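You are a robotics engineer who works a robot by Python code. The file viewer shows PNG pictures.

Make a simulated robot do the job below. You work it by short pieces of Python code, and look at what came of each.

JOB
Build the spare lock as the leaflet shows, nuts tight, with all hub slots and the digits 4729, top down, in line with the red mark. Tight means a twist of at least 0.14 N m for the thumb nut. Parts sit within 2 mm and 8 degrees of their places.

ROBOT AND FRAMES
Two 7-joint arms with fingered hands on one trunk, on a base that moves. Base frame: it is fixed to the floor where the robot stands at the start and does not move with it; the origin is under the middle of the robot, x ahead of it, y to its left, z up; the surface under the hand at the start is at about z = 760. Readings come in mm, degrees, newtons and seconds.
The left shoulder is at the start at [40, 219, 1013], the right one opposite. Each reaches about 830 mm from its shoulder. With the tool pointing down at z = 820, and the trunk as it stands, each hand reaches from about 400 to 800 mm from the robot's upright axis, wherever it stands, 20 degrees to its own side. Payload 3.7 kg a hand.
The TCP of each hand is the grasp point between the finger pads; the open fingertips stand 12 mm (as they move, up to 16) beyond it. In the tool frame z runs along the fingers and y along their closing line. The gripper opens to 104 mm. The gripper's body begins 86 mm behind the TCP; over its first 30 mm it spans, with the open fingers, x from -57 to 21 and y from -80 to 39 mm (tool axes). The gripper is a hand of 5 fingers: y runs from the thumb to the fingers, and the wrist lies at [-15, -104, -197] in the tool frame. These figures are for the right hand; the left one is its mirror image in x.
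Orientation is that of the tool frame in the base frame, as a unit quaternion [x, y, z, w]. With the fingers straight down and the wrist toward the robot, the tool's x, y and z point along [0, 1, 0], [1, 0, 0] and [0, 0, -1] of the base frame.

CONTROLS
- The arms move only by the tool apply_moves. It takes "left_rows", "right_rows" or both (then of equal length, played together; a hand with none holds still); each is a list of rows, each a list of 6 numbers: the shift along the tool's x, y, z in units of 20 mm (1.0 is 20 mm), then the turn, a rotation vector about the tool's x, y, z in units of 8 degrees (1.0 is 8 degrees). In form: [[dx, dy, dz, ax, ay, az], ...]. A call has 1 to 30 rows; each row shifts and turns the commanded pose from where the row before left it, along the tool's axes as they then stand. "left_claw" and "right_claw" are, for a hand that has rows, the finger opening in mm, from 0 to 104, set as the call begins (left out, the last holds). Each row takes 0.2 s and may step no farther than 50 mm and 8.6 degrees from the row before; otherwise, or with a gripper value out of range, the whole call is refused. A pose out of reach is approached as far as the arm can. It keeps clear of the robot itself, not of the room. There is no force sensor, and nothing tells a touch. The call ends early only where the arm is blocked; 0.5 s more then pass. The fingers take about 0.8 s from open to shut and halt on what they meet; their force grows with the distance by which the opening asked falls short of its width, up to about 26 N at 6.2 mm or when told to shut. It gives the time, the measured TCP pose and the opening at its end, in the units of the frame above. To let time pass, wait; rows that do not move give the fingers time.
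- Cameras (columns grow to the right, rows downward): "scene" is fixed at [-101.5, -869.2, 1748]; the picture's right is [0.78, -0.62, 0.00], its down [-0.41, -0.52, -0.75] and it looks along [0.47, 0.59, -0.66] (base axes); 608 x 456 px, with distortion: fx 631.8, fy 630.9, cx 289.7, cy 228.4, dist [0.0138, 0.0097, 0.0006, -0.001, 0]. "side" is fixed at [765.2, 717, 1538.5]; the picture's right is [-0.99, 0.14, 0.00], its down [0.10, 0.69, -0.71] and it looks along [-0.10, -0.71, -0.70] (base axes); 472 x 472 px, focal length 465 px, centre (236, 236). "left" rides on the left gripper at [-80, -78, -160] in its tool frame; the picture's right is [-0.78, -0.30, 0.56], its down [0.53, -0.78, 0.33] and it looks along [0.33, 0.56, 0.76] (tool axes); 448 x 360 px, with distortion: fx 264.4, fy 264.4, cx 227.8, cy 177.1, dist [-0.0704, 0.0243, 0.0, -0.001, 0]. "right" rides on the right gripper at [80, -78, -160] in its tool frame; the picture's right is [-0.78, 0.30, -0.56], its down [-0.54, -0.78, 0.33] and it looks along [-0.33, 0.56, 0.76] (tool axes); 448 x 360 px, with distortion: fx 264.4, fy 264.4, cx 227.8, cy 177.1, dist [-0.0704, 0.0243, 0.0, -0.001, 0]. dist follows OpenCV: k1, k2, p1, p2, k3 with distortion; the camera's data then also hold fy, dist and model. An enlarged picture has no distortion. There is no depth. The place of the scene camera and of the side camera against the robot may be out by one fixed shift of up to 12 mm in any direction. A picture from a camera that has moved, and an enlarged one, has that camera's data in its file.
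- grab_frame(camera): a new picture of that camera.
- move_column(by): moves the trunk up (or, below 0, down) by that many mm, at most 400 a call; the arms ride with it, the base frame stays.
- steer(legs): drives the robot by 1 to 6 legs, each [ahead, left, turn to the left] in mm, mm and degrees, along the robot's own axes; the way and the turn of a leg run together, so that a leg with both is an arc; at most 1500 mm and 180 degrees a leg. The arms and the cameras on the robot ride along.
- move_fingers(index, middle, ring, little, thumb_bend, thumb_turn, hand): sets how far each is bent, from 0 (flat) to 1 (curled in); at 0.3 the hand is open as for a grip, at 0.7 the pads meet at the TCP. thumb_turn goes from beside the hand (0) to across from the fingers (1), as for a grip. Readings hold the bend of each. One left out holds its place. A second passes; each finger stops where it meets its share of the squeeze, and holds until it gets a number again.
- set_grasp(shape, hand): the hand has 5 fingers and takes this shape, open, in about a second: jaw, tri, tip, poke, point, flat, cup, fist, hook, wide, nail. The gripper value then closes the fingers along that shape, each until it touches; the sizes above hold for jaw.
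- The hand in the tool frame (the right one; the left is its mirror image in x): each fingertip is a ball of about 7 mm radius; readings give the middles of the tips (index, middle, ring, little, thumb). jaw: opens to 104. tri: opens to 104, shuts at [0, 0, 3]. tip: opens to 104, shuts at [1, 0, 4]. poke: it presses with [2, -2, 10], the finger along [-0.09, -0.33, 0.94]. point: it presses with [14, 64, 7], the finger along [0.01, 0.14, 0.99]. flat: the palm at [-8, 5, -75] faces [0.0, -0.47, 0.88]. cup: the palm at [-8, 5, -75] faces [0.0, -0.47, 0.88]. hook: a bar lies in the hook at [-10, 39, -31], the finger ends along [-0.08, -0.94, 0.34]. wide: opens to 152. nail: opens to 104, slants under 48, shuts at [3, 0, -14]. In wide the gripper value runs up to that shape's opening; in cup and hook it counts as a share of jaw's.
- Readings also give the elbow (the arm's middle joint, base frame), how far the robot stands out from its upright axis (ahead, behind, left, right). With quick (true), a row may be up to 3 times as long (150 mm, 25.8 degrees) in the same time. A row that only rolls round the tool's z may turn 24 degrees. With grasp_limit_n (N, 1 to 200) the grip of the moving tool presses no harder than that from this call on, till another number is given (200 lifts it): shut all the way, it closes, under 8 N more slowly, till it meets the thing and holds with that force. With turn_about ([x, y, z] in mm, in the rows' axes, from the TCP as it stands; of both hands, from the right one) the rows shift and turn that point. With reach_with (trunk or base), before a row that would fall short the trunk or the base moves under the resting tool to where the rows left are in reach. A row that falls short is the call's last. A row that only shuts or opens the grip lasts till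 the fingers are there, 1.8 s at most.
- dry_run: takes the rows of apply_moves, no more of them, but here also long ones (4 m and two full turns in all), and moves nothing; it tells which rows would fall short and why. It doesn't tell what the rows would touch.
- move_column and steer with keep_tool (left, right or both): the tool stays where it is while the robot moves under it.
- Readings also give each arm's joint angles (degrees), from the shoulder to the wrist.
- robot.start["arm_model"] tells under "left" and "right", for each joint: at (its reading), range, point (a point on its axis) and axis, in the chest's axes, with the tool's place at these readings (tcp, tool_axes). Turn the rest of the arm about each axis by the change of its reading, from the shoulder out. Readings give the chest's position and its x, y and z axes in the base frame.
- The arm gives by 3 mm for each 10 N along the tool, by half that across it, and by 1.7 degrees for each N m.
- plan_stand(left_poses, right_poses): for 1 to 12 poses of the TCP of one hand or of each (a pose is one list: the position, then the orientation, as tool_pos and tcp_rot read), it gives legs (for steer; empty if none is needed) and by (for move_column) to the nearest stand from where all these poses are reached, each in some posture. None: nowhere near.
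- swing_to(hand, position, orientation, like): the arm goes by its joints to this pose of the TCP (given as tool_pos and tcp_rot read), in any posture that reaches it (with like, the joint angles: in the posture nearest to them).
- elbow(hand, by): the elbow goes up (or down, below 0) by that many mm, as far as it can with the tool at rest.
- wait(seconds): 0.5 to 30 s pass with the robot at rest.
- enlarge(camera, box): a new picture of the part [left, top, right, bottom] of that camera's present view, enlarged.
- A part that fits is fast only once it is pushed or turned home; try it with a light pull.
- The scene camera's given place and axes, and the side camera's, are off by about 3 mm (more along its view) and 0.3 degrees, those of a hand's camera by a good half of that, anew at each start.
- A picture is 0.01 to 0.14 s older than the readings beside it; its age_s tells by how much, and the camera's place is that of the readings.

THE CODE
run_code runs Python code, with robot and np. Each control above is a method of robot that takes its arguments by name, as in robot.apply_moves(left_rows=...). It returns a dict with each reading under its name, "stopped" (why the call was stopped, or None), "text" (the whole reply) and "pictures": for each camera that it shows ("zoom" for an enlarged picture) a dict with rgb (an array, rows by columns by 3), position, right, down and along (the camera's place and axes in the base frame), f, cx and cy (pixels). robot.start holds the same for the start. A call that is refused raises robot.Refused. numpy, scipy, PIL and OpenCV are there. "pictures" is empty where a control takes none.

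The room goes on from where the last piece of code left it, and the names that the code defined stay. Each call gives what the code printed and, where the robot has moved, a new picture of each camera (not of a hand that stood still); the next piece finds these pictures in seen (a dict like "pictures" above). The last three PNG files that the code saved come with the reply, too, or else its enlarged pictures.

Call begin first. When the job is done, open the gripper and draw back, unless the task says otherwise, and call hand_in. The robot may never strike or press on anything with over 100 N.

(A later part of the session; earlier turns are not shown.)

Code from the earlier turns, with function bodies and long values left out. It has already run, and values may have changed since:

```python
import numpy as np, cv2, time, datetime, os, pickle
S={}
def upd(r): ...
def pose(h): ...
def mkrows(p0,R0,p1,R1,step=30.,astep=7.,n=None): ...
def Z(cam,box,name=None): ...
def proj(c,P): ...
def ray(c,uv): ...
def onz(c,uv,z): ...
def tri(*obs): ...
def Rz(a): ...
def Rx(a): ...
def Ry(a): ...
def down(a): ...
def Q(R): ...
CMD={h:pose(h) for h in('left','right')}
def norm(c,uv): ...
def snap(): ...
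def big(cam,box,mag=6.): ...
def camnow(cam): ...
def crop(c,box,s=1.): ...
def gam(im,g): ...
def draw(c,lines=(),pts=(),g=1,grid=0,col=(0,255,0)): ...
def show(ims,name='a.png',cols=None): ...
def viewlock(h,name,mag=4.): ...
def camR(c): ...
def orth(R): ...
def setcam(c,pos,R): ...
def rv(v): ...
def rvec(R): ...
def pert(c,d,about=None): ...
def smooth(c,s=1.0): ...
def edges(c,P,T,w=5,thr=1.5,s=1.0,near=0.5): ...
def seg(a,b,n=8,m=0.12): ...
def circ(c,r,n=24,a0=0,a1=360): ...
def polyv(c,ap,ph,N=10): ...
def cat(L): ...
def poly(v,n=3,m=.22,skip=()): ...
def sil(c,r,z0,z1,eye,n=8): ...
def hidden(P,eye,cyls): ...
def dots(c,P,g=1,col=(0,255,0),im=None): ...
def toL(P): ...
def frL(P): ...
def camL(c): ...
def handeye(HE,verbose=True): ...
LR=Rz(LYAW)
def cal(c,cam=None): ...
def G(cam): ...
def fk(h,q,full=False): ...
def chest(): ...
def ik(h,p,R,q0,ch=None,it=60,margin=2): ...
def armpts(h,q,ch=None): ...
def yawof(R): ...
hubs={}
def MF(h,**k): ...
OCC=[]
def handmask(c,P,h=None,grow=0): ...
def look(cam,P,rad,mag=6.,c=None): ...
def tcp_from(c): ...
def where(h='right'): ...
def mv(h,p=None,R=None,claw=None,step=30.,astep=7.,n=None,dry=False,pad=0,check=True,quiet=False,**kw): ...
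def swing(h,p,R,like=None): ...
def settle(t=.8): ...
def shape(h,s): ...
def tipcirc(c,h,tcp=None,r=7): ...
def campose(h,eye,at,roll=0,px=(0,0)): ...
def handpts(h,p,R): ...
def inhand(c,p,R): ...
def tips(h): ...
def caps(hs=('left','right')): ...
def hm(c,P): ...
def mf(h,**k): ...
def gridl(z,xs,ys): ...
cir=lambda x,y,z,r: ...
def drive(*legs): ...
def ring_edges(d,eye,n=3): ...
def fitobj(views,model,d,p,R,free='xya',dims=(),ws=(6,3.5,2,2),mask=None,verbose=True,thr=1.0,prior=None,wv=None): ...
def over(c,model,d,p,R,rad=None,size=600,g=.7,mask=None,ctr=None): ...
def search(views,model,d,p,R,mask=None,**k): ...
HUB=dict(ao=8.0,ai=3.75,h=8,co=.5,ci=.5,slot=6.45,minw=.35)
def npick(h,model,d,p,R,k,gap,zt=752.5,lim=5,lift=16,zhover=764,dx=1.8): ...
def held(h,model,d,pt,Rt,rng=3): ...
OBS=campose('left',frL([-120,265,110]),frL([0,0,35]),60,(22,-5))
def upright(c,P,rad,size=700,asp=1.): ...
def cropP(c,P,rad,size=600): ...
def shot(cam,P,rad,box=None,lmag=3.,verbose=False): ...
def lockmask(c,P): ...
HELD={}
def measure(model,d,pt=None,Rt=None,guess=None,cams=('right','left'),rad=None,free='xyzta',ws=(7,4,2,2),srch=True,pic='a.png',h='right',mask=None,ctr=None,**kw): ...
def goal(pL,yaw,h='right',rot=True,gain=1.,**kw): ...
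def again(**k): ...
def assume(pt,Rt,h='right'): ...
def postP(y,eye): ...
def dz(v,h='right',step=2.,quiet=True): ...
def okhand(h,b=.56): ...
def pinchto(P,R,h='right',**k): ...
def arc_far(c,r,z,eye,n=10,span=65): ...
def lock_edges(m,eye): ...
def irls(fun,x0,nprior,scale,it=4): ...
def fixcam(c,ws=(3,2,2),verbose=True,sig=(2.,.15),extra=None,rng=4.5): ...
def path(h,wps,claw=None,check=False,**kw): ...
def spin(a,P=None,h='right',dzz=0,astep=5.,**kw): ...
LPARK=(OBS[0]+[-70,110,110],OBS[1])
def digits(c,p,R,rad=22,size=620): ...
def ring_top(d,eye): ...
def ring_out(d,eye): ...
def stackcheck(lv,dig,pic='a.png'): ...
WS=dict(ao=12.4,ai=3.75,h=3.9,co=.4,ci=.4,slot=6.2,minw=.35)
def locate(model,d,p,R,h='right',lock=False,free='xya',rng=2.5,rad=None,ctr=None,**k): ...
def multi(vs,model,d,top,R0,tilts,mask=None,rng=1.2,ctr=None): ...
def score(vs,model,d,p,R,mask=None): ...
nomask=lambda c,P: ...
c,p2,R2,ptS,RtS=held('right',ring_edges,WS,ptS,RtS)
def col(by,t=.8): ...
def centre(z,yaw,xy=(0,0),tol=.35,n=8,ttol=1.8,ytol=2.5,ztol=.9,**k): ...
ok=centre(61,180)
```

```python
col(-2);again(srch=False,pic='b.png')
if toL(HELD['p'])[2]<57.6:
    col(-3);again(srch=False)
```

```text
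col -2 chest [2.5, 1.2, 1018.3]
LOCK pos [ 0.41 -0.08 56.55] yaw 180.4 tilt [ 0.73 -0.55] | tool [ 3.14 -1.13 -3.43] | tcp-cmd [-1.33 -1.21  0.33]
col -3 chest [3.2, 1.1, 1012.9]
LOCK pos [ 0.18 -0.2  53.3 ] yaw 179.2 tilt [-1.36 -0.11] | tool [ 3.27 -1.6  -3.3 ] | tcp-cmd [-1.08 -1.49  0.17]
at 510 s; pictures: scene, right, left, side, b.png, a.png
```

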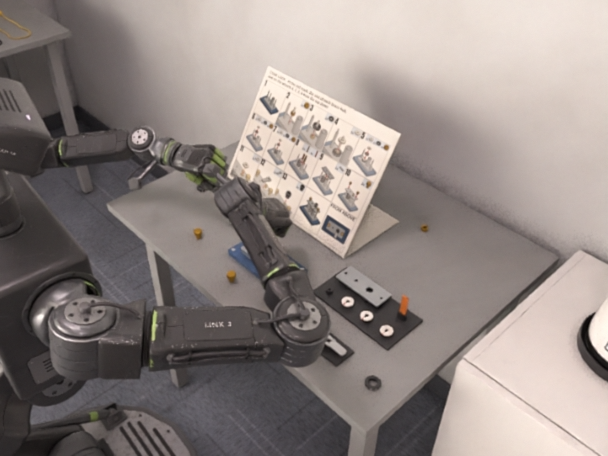

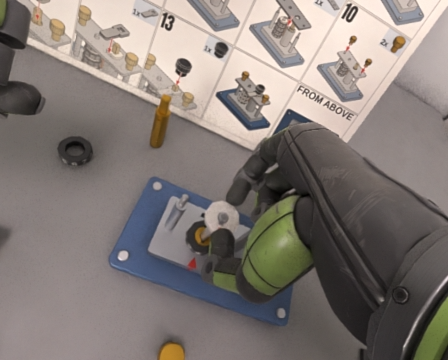

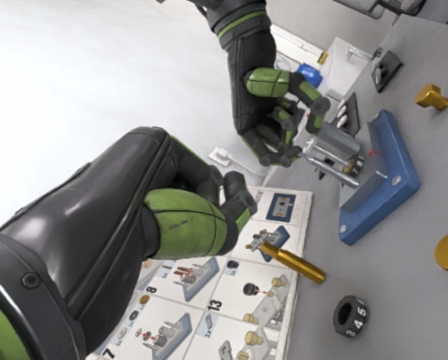

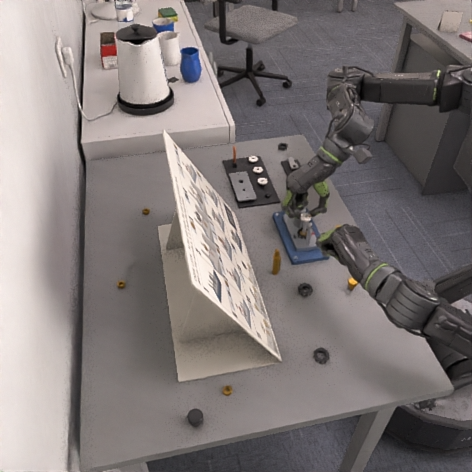

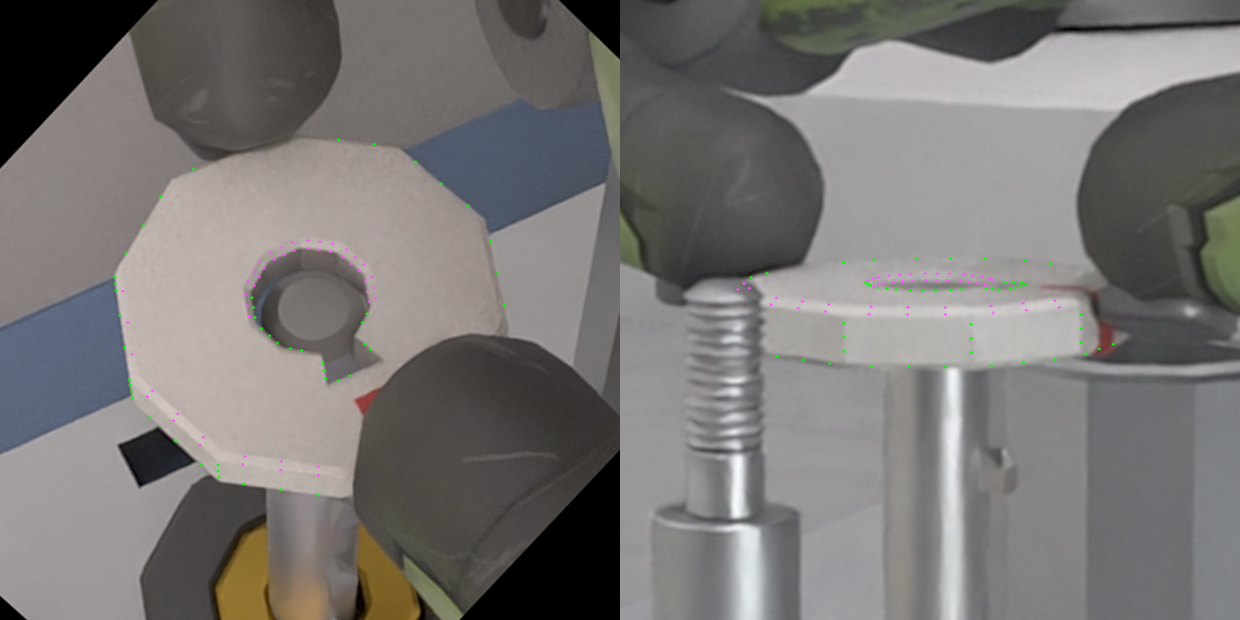

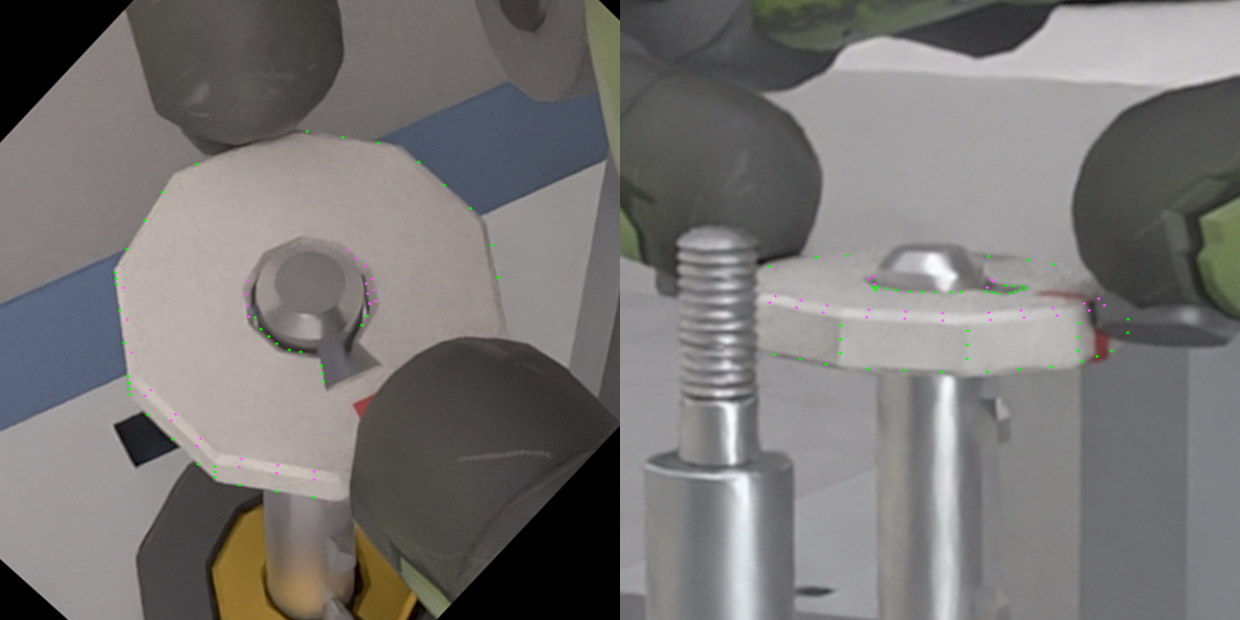

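```python
col(-5);col(-5);again(srch=True)
cl=HELD['vs'][1];k=look('left',frL([0,-20,62]),45,4);k=setcam(k,cl['position'],camR(cl))
show(draw(cropP(k,frL([0,-20,58]),48,800),g=.7),'b.png')
```

```text
col -5 chest [3.4, -0.3, 1009.6]
col -5 chest [3.1, 1.0, 1004.4]
LOCK pos [ 0.07  0.12 43.14] yaw 179.3 tilt [-1.6  -0.26] | tool [ 3.34 -1.67 -3.47] | tcp-cmd [-1.12 -1.18 -0.16]
at 513 s; pictures: scene, right, left, side, a.png, b.png
```

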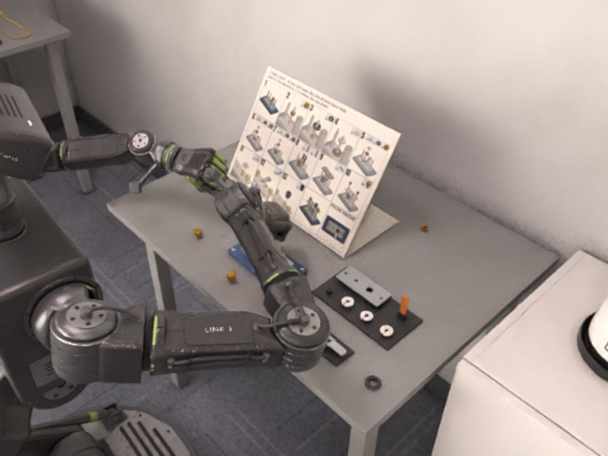

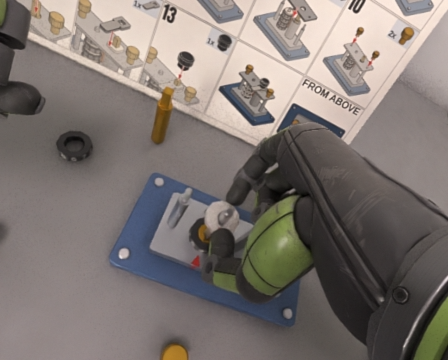

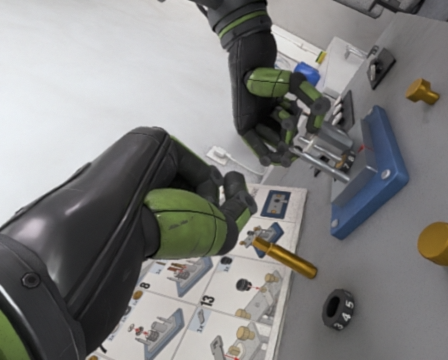

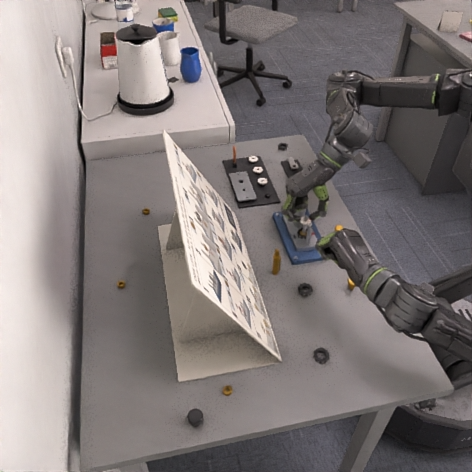

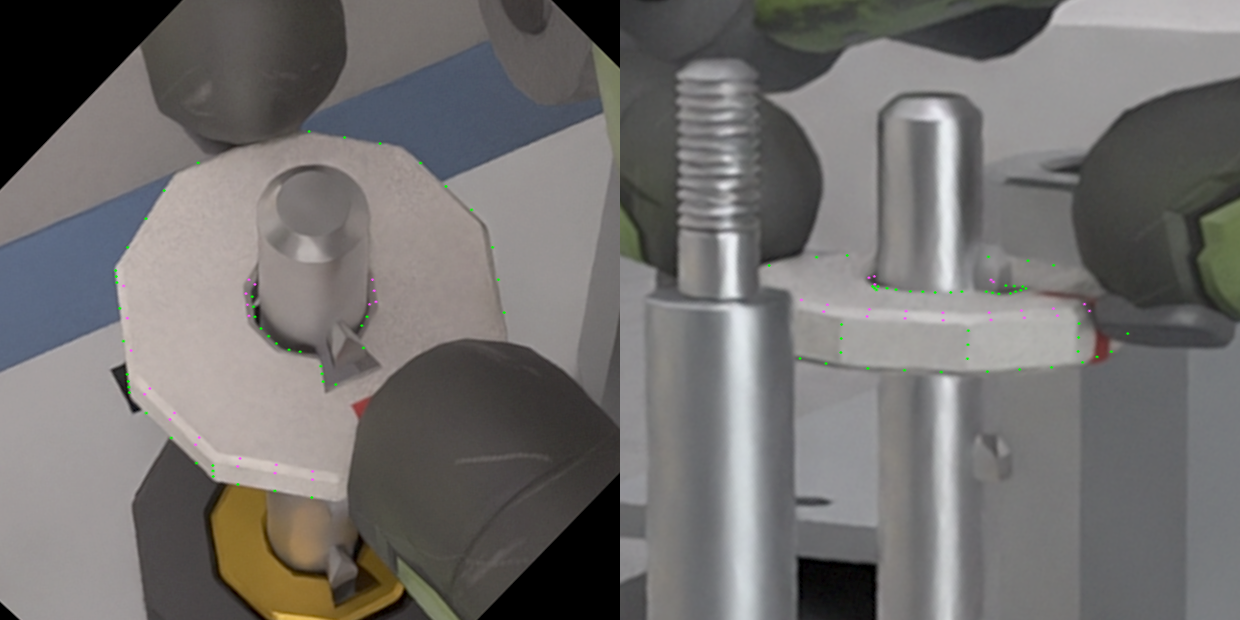

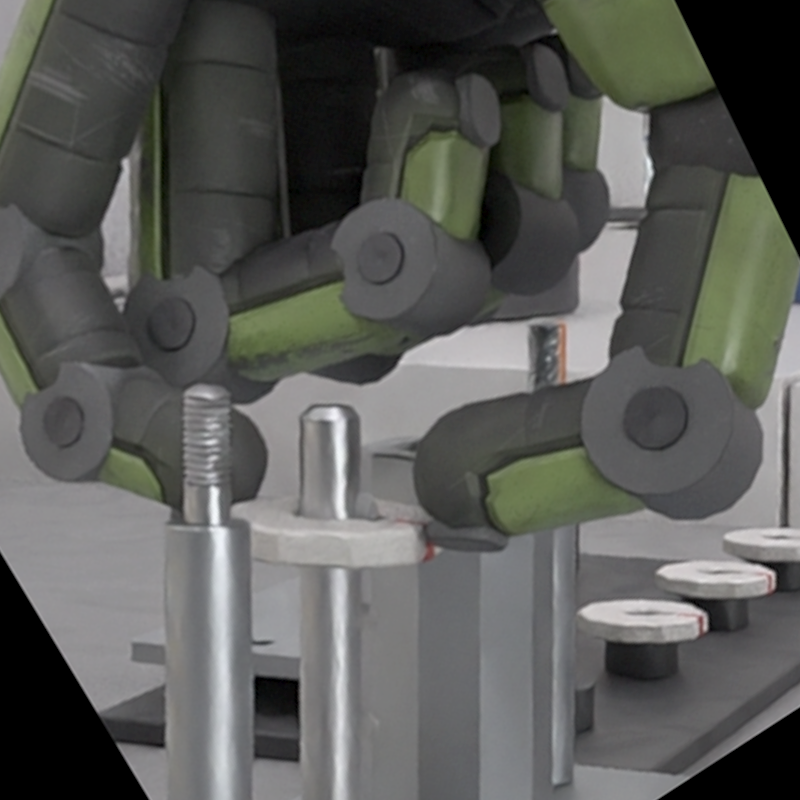

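```python
col(-5);col(-5);again(srch=True,pic='b.png')
mv('right',claw=36,grasp_limit_n=200);settle(1)
col(46)
OCC[:]=[(0,0,14,0,7.5)]
p,R=measure(ring_edges,WS,guess=(frL([0,0,8.4]),LR@Rz(180)))
```

```text
col -5 chest [3.4, 0.6, 1000.0]
col -5 chest [2.8, -0.4, 994.2]
LOCK pos [ 0.22  0.02 33.79] yaw 180.0 tilt [ 0.85 -0.74] | tool [ 3.52 -1.45 -3.69] | tcp-cmd [-1.18 -1.4   0.22]
right at [496.4 -28.4 813.6] err [-1.42 -0.2   1.04] ang [ 0.15 -0.27 -0.14] w 35.7 q [ 79  32 -76 112  51 -80  81]
col 46 chest [3.7, 1.2, 1038.4]
LOCK pos [-0.2   0.12  8.27] yaw 181.3 tilt [-0.01  0.03] | tool [-14.22  -1.91  65.86] | tcp-cmd [-1.18 -1.21  0.48]
at 521 s; pictures: scene, right, left, side, b.png, a.png
```

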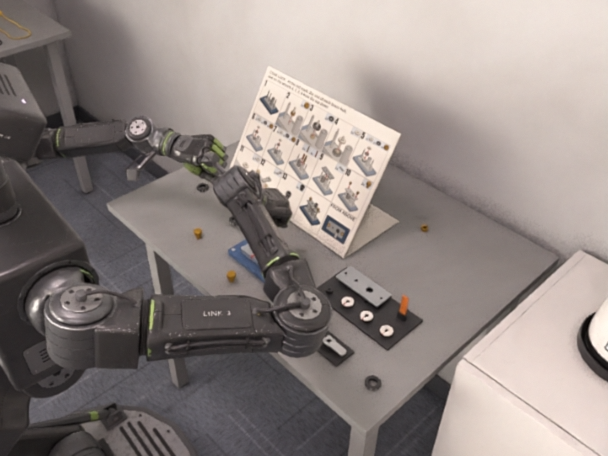

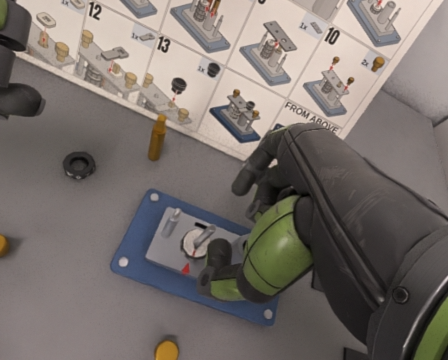

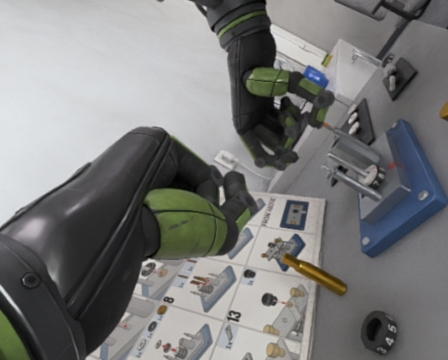

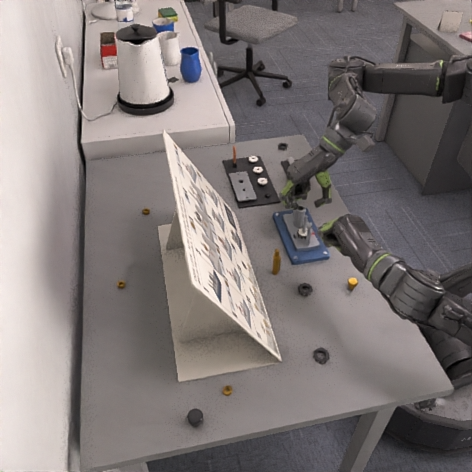

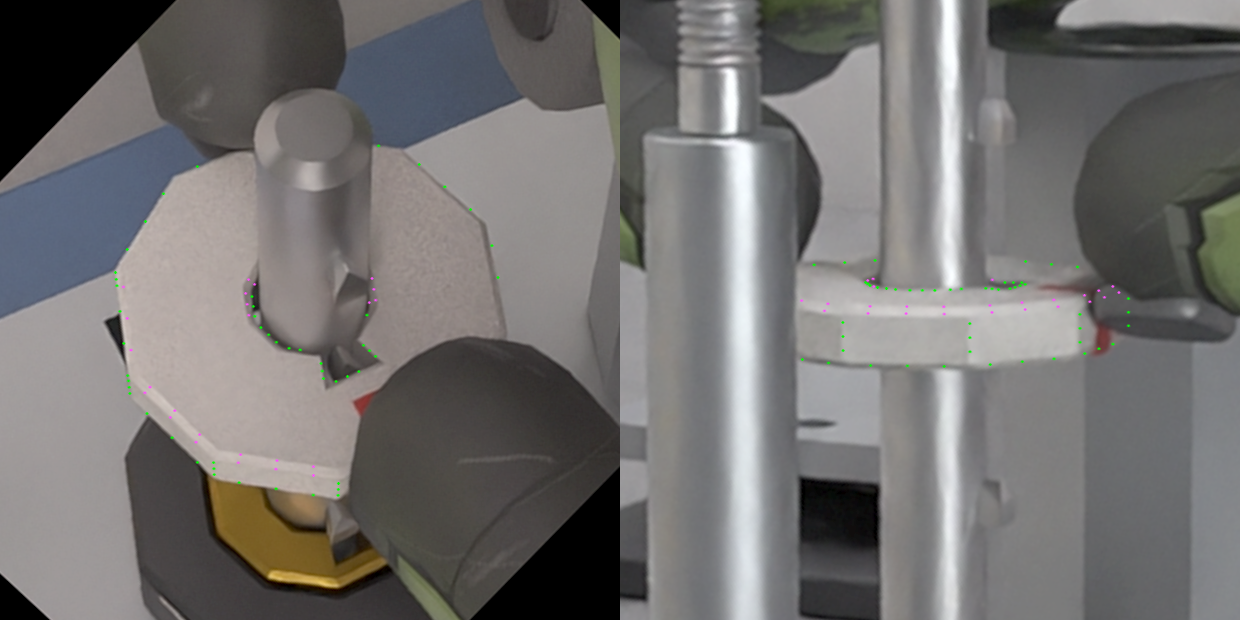

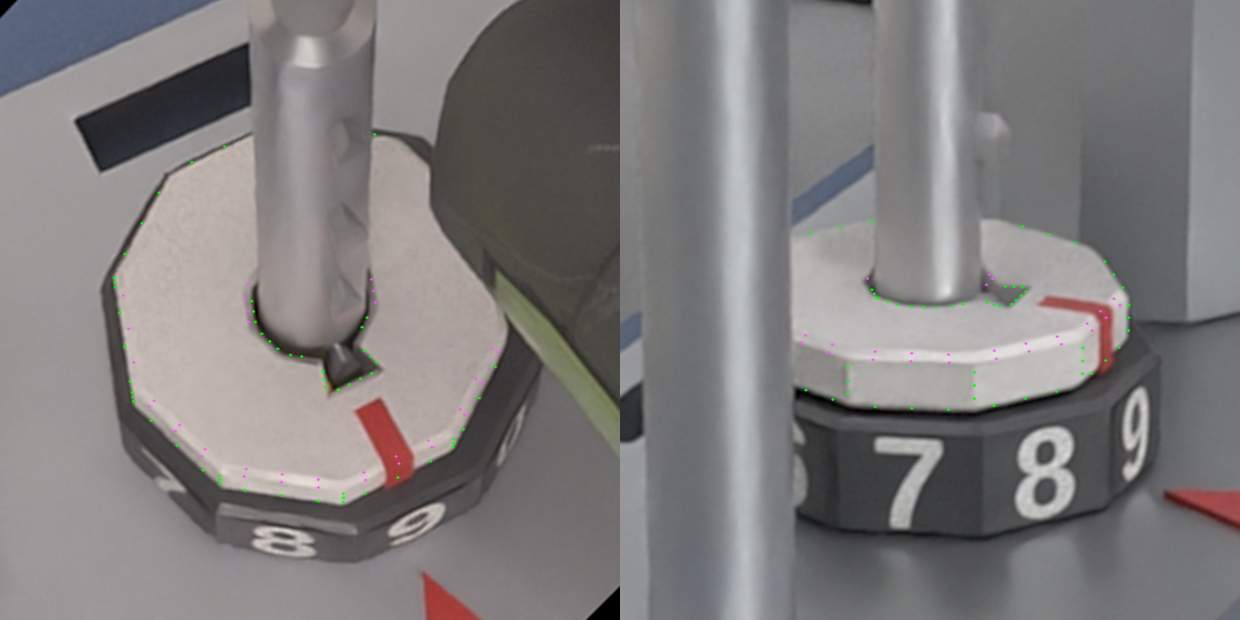

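```python
dz(50,step=15);mv('left',*LPARK);mv('right',[470,-200,950],down(30))
sd=G('side')
k=look('side',[[800,-130,760],[780,290,760],[790,-130,1024],[760,286,1024]],20,3)
show(draw(k,grid=50))
```

```text
left at [438.7 215.5 990.7] err [-0.46 -2.82 -1.32] ang [-0.25 -0.13  0.08] w 0.0 q [ 22  80 -15 117 152 -39 -90]
right at [ 467.5 -200.7  949. ] err [-2.5 -0.7 -1. ] ang [-0.02 -0.26 -0.16] w 35.7 q [ 84  59 -62 116  81 -78  26]
at 525 s; pictures: scene, right, left, side, a.png
```

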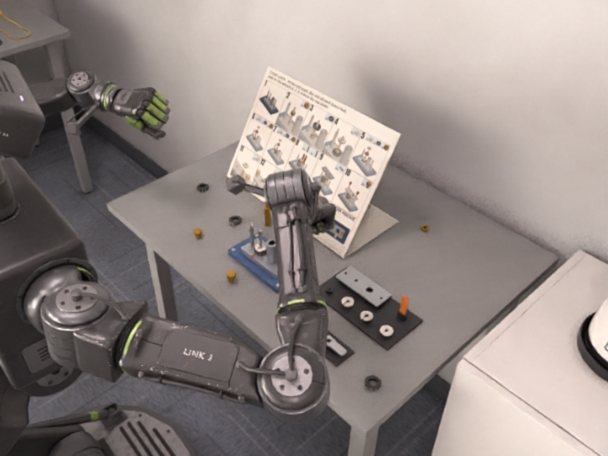

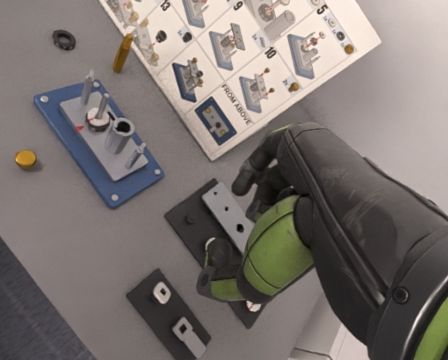

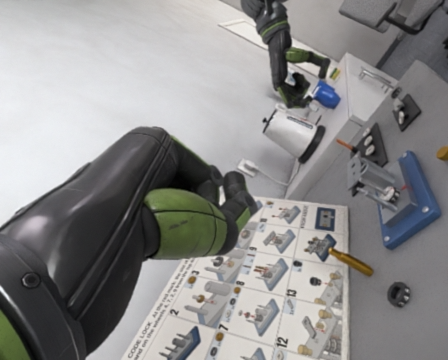

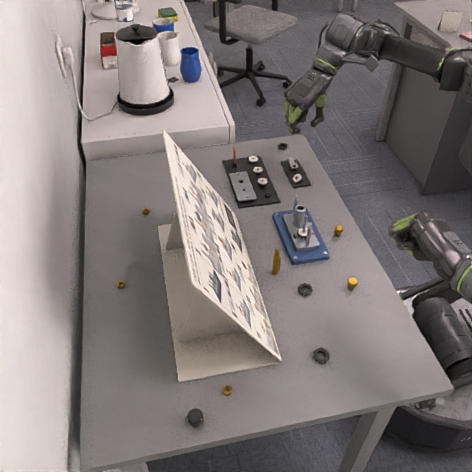

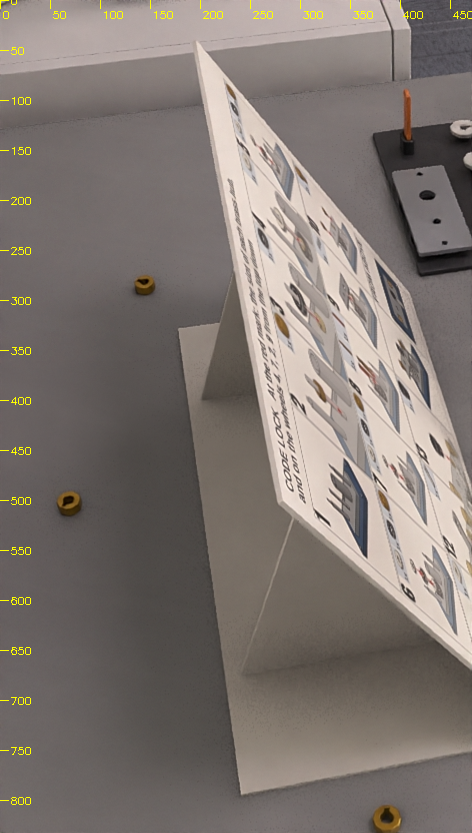

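```python
s1=onz(k,(202,400),762);s2=onz(k,(242,675),762);print(s1,s2,onz(k,(179,329),761),onz(k,(241,795),761))
from scipy.spatial import cKDTree
TL_,TR_,BL_,BR_=map(np.array,([761,286,1026.],[789,-130,1026.],[609,271,760.],[639,-141,760.]))
def quad(a,b,c,d,n=45):
    s=np.linspace(0,1,n)[:,None,None];t=np.linspace(0,1,n)[None,:,None];return ((a*(1-s)+b*s)*(1-t)+(d*(1-s)+c*s)*t).reshape(-1,3)
def strut(s):
    f=(s[1]-TR_[1])/(TL_[1]-TR_[1]);top=(TR_+(TL_-TR_)*f)*.85+(BR_+(BL_-BR_)*f)*.15;return quad(s,BR_+(BL_-BR_)*f,top,top,25)
LEAF=cKDTree(np.vstack([quad(TL_,TR_,BR_,BL_),strut(s1),strut(s2)]))
def spheres(h,q,ch=None):
    cp,cR=ch or chest();p,R,pts,ax=fk(h,q,True);pts=pts@cR.T+cp;p=cp+cR@p;R=cR@R;sx=1 if h=='right' else -1;o=[]
    def line(a,b,r,n,name):
        for s in np.linspace(0,1,n):o.append((a+(b-a)*s,r,name))
    line(pts[1],pts[3],62,8,'upper');line(pts[3],pts[5],50,10,'fore');line(pts[5],pts[6],45,2,'wrist')
    W=lambda v:p+R@(np.array(v,float)*[sx,1,1])
    line(W([-15,-104,-197]),W([-15,0,-90]),40,6,'palm');line(W([80,-78,-160]),W([0,-100,-190]),22,4,'cam')
    line(W([3,20,-14]),W([5,50,-42]),11,3,'index');line(W([5,50,-42]),W([8,20,-85]),13,3,'index');line(W([0,-20,-14]),W([0,-50,-22]),11,3,'thumb');line(W([0,-50,-22]),W([0,-40,-100]),16,4,'thumb')
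    line(W([-10,30,-35]),W([-42,25,-45]),12,3,'curl')
    return o
def clear(h,q,ch=None):
    o=spheres(h,q,ch);C=np.array([s[0] for s in o]);r=np.array([s[1] for s in o]);d=LEAF.query(C)[0]-r
    w=(993-.075*C[:,1])-C[:,0]-r
    return round(d.min()),o[d.argmin()][2],round(w.min()),o[w.argmin()][2]
def stand(x,y,a,z): return np.array([x,y,z],float),Rz(a)
pC=hubs['C'][0];pB=hubs['B'][0]
for st in[(180,-200,80,1200),(180,-150,70,1200),(180,-100,70,1230),(200,-150,60,1230),(180,-150,90,1230),(180,-150,70,1100)]:
    ch=stand(*st)
    for tgt,yaw in[(pC,94.6),(pB,53),(pB,89)]:
        best=None
        for q0 in([70,60,-60,60,90,-60,-40],[90,60,-90,50,90,-50,-40],[40,70,-30,50,90,-70,-40],[110,70,-110,50,100,-50,-40]):
            q,e=ik('right',[tgt[0],tgt[1],753],down(yaw),q0,ch)
            if e<1:
                cl=clear('right',q,ch)
                if best is None or cl[0]>best[0][0]:best=(cl,q.round(),armpts('right',q,ch)[3].round())
        print(st,tgt[:2].round(),yaw,best)
```

```text
[813.22 -45.78 762.  ] [795.87 205.91 762.  ] [ 829.17 -130.39  761.  ] [801.  289.3 761. ]
(180, -200, 80, 1200) [910.  46.] 94.6 ((-36, 'fore', 14, 'fore'), array([ 38.,  67., -77.,  23., 161., -53., -93.]), array([ 696., -157., 1091.]))
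(180, -200, 80, 1200) [ 856. -187.] 53 ((47, 'cam', 90, 'curl'), array([  41.,  101., -124.,   83.,   88.,   27.,   25.]), array([ 705., -289., 1226.]))
(180, -200, 80, 1200) [ 856. -187.] 89 ((88, 'index', 94, 'curl'), array([ 115.,  122., -145.,   64.,  140.,  -46.,  -93.]), array([ 647., -382., 1119.]))
(180, -150, 70, 1200) [910.  46.] 94.6 ((-37, 'fore', 14, 'fore'), array([ 51.,  60., -91.,  23., 161., -54., -94.]), array([ 693., -151., 1090.]))
(180, -150, 70, 1200) [ 856. -187.] 53 ((47, 'cam', 90, 'curl'), array([ 114.,  122., -145.,   82.,  105.,  -21.,  -35.]), array([ 608., -412., 1121.]))
(180, -150, 70, 1200) [ 856. -187.] 89 ((88, 'index', 94, 'curl'), array([ 137.,  124., -145.,   62.,  114.,  -58.,  -85.]), array([ 615., -377., 1067.]))
(180, -100, 70, 1230) [910.  46.] 94.6 ((-40, 'fore', 14, 'fore'), array([  41.,   58.,  -80.,   15.,  162.,  -59., -102.]), array([ 683., -111., 1094.]))
(180, -100, 70, 1230) [ 856. -187.] 53 ((47, 'cam', 90, 'curl'), array([ 126.,  133., -142.,   73.,  105.,  -31.,  -51.]), array([ 568., -370., 1097.]))
(180, -100, 70, 1230) [ 856. -187.] 89 ((88, 'index', 94, 'curl'), array([ 141.,  127., -145.,   50.,  114.,  -63.,  -97.]), array([ 607., -321., 1079.]))
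(200, -150, 60, 1230) [910.  46.] 94.6 None
(200, -150, 60, 1230) [ 856. -187.] 53 ((47, 'cam', 90, 'curl'), array([ 26.,  88., -88.,  81.,  73.,   9.,  24.]), array([ 689., -370., 1204.]))
(200, -150, 60, 1230) [ 856. -187.] 89 ((88, 'index', 94, 'curl'), array([  -7.,   79.,  -40.,   62.,  162.,  -39., -105.]), array([ 679., -373., 1158.]))
(180, -150, 90, 1230) [910.  46.] 94.6 ((-38, 'fore', 14, 'fore'), array([  -9.,   67.,  -19.,   20.,  153.,  -58., -101.]), array([ 686., -113., 1098.]))
(180, -150, 90, 1230) [ 856. -187.] 53 ((47, 'cam', 90, 'curl'), array([ 104.,  140., -144.,   70.,  -24.,   21.,   97.]), array([ 609., -337., 1160.]))
(180, -150, 90, 1230) [ 856. -187.] 89 ((88, 'index', 94, 'curl'), array([ 116.,  134., -145.,   45.,  148.,  -57., -110.]), array([ 634., -295., 1125.]))
(180, -150, 70, 1100) [910.  46.] 94.6 ((-12, 'fore', 14, 'fore'), array([ 26.,  69., -23.,  49., 107., -63., -67.]), array([ 697., -224., 1001.]))
(180, -150, 70, 1100) [ 856. -187.] 53 ((47, 'cam', 90, 'curl'), array([  72.,  119., -114.,   94.,  127.,  -15.,  -38.]), array([ 621., -411., 1137.]))
(180, -150, 70, 1100) [ 856. -187.] 89 ((88, 'index', 94, 'curl'), array([  69.,  110., -113.,   76.,  162.,  -45.,  -98.]), array([ 652., -376., 1128.]))
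at 525 s; pictures: none, as the robot has not moved
```

```python
rs=np.random.RandomState(0)
def options(h,p,R,ch,n=14):
    o=[]
    for i in range(n):
        q0=np.array([rs.uniform(10,130),rs.uniform(30,110),0,rs.uniform(40,90),rs.uniform(60,140),rs.uniform(-80,-30),rs.uniform(-90,0)]);q0[2]=-q0[0]+rs.uniform(-30,50)
        q,e=ik(h,p,R,q0,ch,40)
        if e<1:o.append((clear(h,q,ch),q.round(),armpts(h,q,ch)[3].round()))
    return sorted(o,key=lambda t:-min(t[0][0],t[0][2]+25))
for st in[(290,-110,40,1100),(290,-130,55,1100),(290,-130,55,1180),(260,-150,60,1080),(300,-120,70,1120)]:
    ch=stand(*st);o=options('right',[pC[0],pC[1],753],down(94.6),ch)
    print(st,ch[0]+ch[1]@[40,-219,0])
    for t in o[:2]+o[-1:]:print('   ',t)
```

```text
(290, -110, 40, 1100) [ 461.41 -252.05 1100.  ]
    ((35, 'fore', 14, 'fore'), array([ 59.,  46., -64.,  66.,  97., -56., -48.]), array([ 755., -287.,  990.]))
    ((35, 'fore', 14, 'fore'), array([ 54.,  44., -53.,  66.,  90., -61., -48.]), array([ 747., -283.,  969.]))
    ((19, 'fore', 14, 'fore'), array([  93.,   44., -128.,   66.,  150.,  -35.,  -68.]), array([ 777., -256., 1100.]))
(290, -130, 55, 1100) [ 492.34 -222.85 1100.  ]
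    ((36, 'cam', 14, 'fore'), array([  86.,   69., -114.,   79.,  127.,  -34.,  -53.]), array([ 802., -283., 1084.]))
    ((36, 'cam', 14, 'fore'), array([ 50.,  69., -63.,  79., 104., -46., -44.]), array([ 788., -302., 1024.]))
    ((36, 'cam', 14, 'fore'), array([ 36.,  64., -41.,  79.,  94., -54., -43.]), array([ 777., -302.,  989.]))
(290, -130, 55, 1180) [ 492.34 -222.85 1180.  ]
    ((33, 'fore', 14, 'fore'), array([  74.,   62., -113.,   69.,  143.,  -28.,  -71.]), array([ 802., -251., 1128.]))
    ((32, 'fore', 14, 'fore'), array([  70.,   63., -108.,   69.,  138.,  -29.,  -68.]), array([ 801., -255., 1121.]))
    ((23, 'fore', 14, 'fore'), array([ 22.,  47., -17.,  69.,  79., -61., -53.]), array([ 736., -271.,  986.]))
(260, -150, 60, 1080) [ 469.66 -224.86 1080.  ]
    ((36, 'cam', 14, 'fore'), array([ 38.,  69., -43.,  74., 101., -54., -46.]), array([ 765., -294.,  993.]))
    ((36, 'cam', 14, 'fore'), array([ 54.,  73., -67.,  74., 111., -48., -49.]), array([ 773., -292., 1022.]))
    ((22, 'fore', 14, 'fore'), array([ 24.,  42.,  10.,  74.,  63., -84., -50.]), array([ 712., -235.,  878.]))
(300, -120, 70, 1120) [ 519.47 -157.31 1120.  ]
    ((36, 'cam', 14, 'fore'), array([ 42.,  93., -79.,  90., 135., -26., -63.]), array([ 817., -263., 1124.]))
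    ((36, 'cam', 14, 'fore'), array([  1.,  95., -42.,  90., 145., -24., -70.]), array([ 820., -253., 1138.]))
    ((2, 'fore', 14, 'fore'), array([  0.,  33.,  41.,  90.,  58., -91., -55.]), array([ 696., -206.,  863.]))
at 525 s; pictures: none, as the robot has not moved
```

```python
print(onz(sd,(425,195),0),onz(sd,(385,140),0),onz(sd,(470,185),0))
def goto_base(x,y,a,split=False):
    bx,by,ba=S['robot x, y, heading'];d=Rz(-ba)@[x-bx,y-by,0];da=a-ba
    if abs(da)<.3:drive([d[0],d[1],0])
    elif split=='turn last':drive([d[0],d[1],0],[0,0,da])
    else:
        d=Rz(-a)@[x-bx,y-by,0];drive([0,0,da],[d[0],d[1],0])
mv('right',[280,-510,980],down(30),claw=27)
col(110)
goto_base(200,-110,55)
```

```text
[ -476.95 -1009.18     0.  ] [ -463.18 -1537.47     0.  ] [ -749.63 -1054.76     0.  ]
right at [ 276.7 -508.8  978.2] err [-3.3  1.2 -1.8] ang [ 0.14 -0.21 -0.26] w 26.4 q [ 87 114 -62 104 119 -83 -34]
col 110 chest [1.3, -0.9, 1149.3]
base [199.4, -114.3, 53.4] stands [461.0, 353.0, 601.0, 625.0] chest [201.1, -116.7, 1149.5] L [284.4, 361.2, 1102.1] R [772.4, -194.6, 1086.9]
at 537 s; pictures: scene, right, left, side
```

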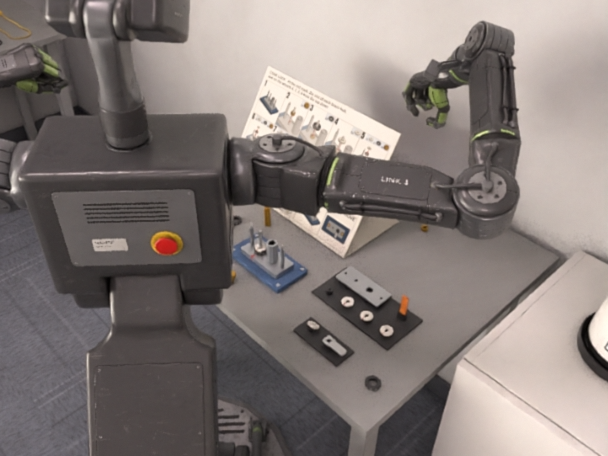

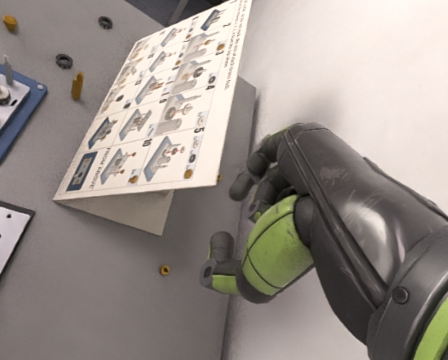

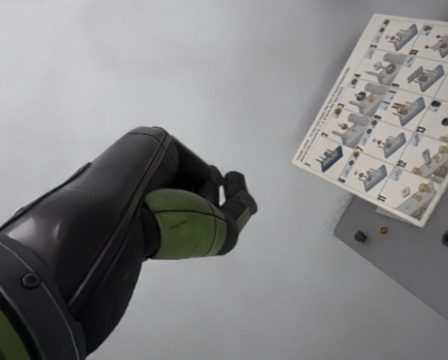

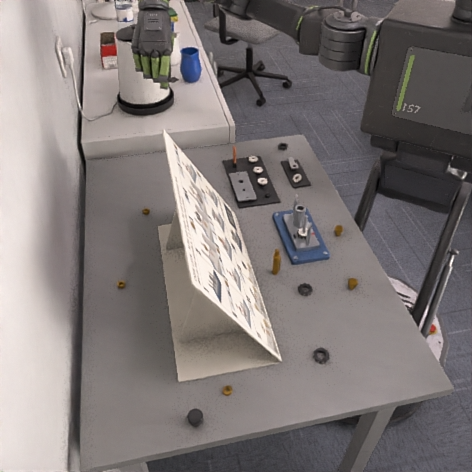

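```python
goto_base(285,-130,S['robot x, y, heading'][2])
def safe(h,p,R=None,step=25,lim=12,**k):
    """move in short pieces, checking the arm against leaflet and wall before each"""
    p0,R0=CMD[h];p=np.array(p,float);R=R0 if R is None else R;a=rvec(R0.T@R)
    n=max(1,int(np.ceil(np.linalg.norm(p-p0)/60)),int(np.ceil(np.linalg.norm(a)/15)))
    for i in range(1,n+1):
        pi=p0+(p-p0)*i/n;Ri=R0@rv(a*i/n);q,e=ik(h,pi,Ri,S[h+'_joint angles']);cl=clear(h,q)
        if cl[0]<lim or cl[2]<lim-20:raise RuntimeError(f'too near at {pi}: {cl}')
        mv(h,pi,Ri,step=step,quiet=True,**k)
    print(h,pose(h)[0],'clear',clear(h,S[h+'_joint angles']),'q',np.round(S[h+'_joint angles']),'elbow',S[h+'_elbow'],'chest z',S['chest position'][2])
safe('right',[870,-260,1050],down(90))
col(-45)
safe('right',[885,-200,850],down(94));settle()
```

```text
base [286.0, -132.7, 53.7] stands [461.0, 353.0, 601.0, 625.0] chest [286.1, -133.3, 1149.9] L [373.3, 344.9, 1101.7] R [858.8, -212.4, 1088.4]
right [ 870.4 -259.4 1050.2] clear (115, 'index', 87, 'fore') q [ 89. 117. -72.  98. 123. -85. -52.] elbow [647.5, -504.2, 1159.3] chest z 1149.9
col -45 chest [285.6, -133.2, 1103.6]
right [ 885.  -199.6  847.7] clear (112, 'palm', 61, 'fore') q [ 87. 109. -98.  98. 123. -59. -64.] elbow [681.9, -484.1, 1104.0] chest z 1101.2
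at 547 s; pictures: scene, right, left, side
```

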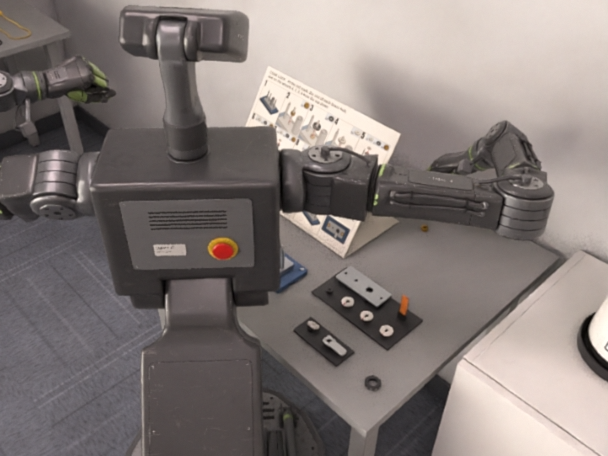

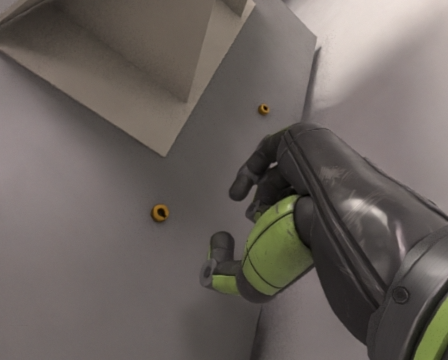

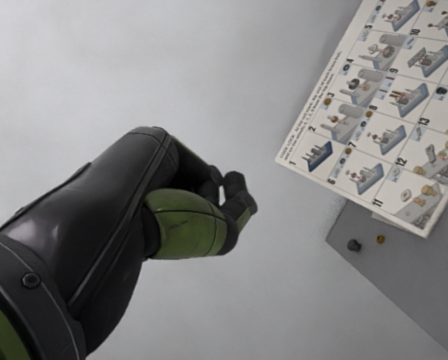

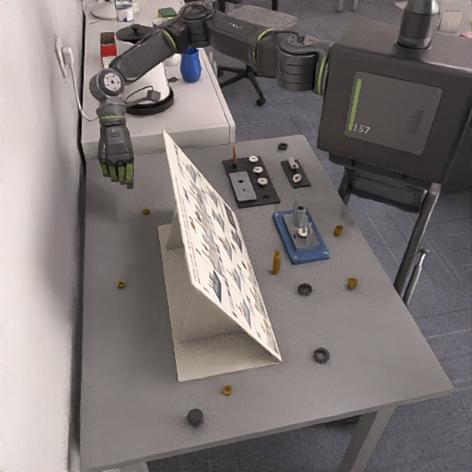

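```python
safe('right',[898,-70,825],down(94))
safe('right',[908,44,800],down(94));settle()
c=look('right',pC+[0,0,4],16)
p,R=search([c],ring_edges,HUB,np.r_[pC[:2],760],Rz(58.6),rng=6,step=.7,yaws=[-6,-3,0,3,6])
p,R,d=fitobj([c],ring_edges,HUB,p,R,'xya')
show(over(c,ring_edges,d,p,R,16,600))
```

```text
right [897.8 -70.4 825.5] clear (31, 'cam', 37, 'fore') q [ 83.  90. -98.  94. 118. -48. -50.] elbow [756.3, -404.3, 1097.5] chest z 1100.9
right [907.9  43.2 800.6] clear (40, 'fore', 19, 'fore') q [  83.   71. -101.   82.  116.  -42.  -43.] elbow [792.6, -306.1, 1086.3] chest z 1102.9
p [911.24  44.3  760.  ] yaw 60.6 tilt [0. 0.] {} med 0.32 n [121] in 0.86 sd [0.02 0.02 0.27]
at 554 s; pictures: scene, right, side, a.png
```

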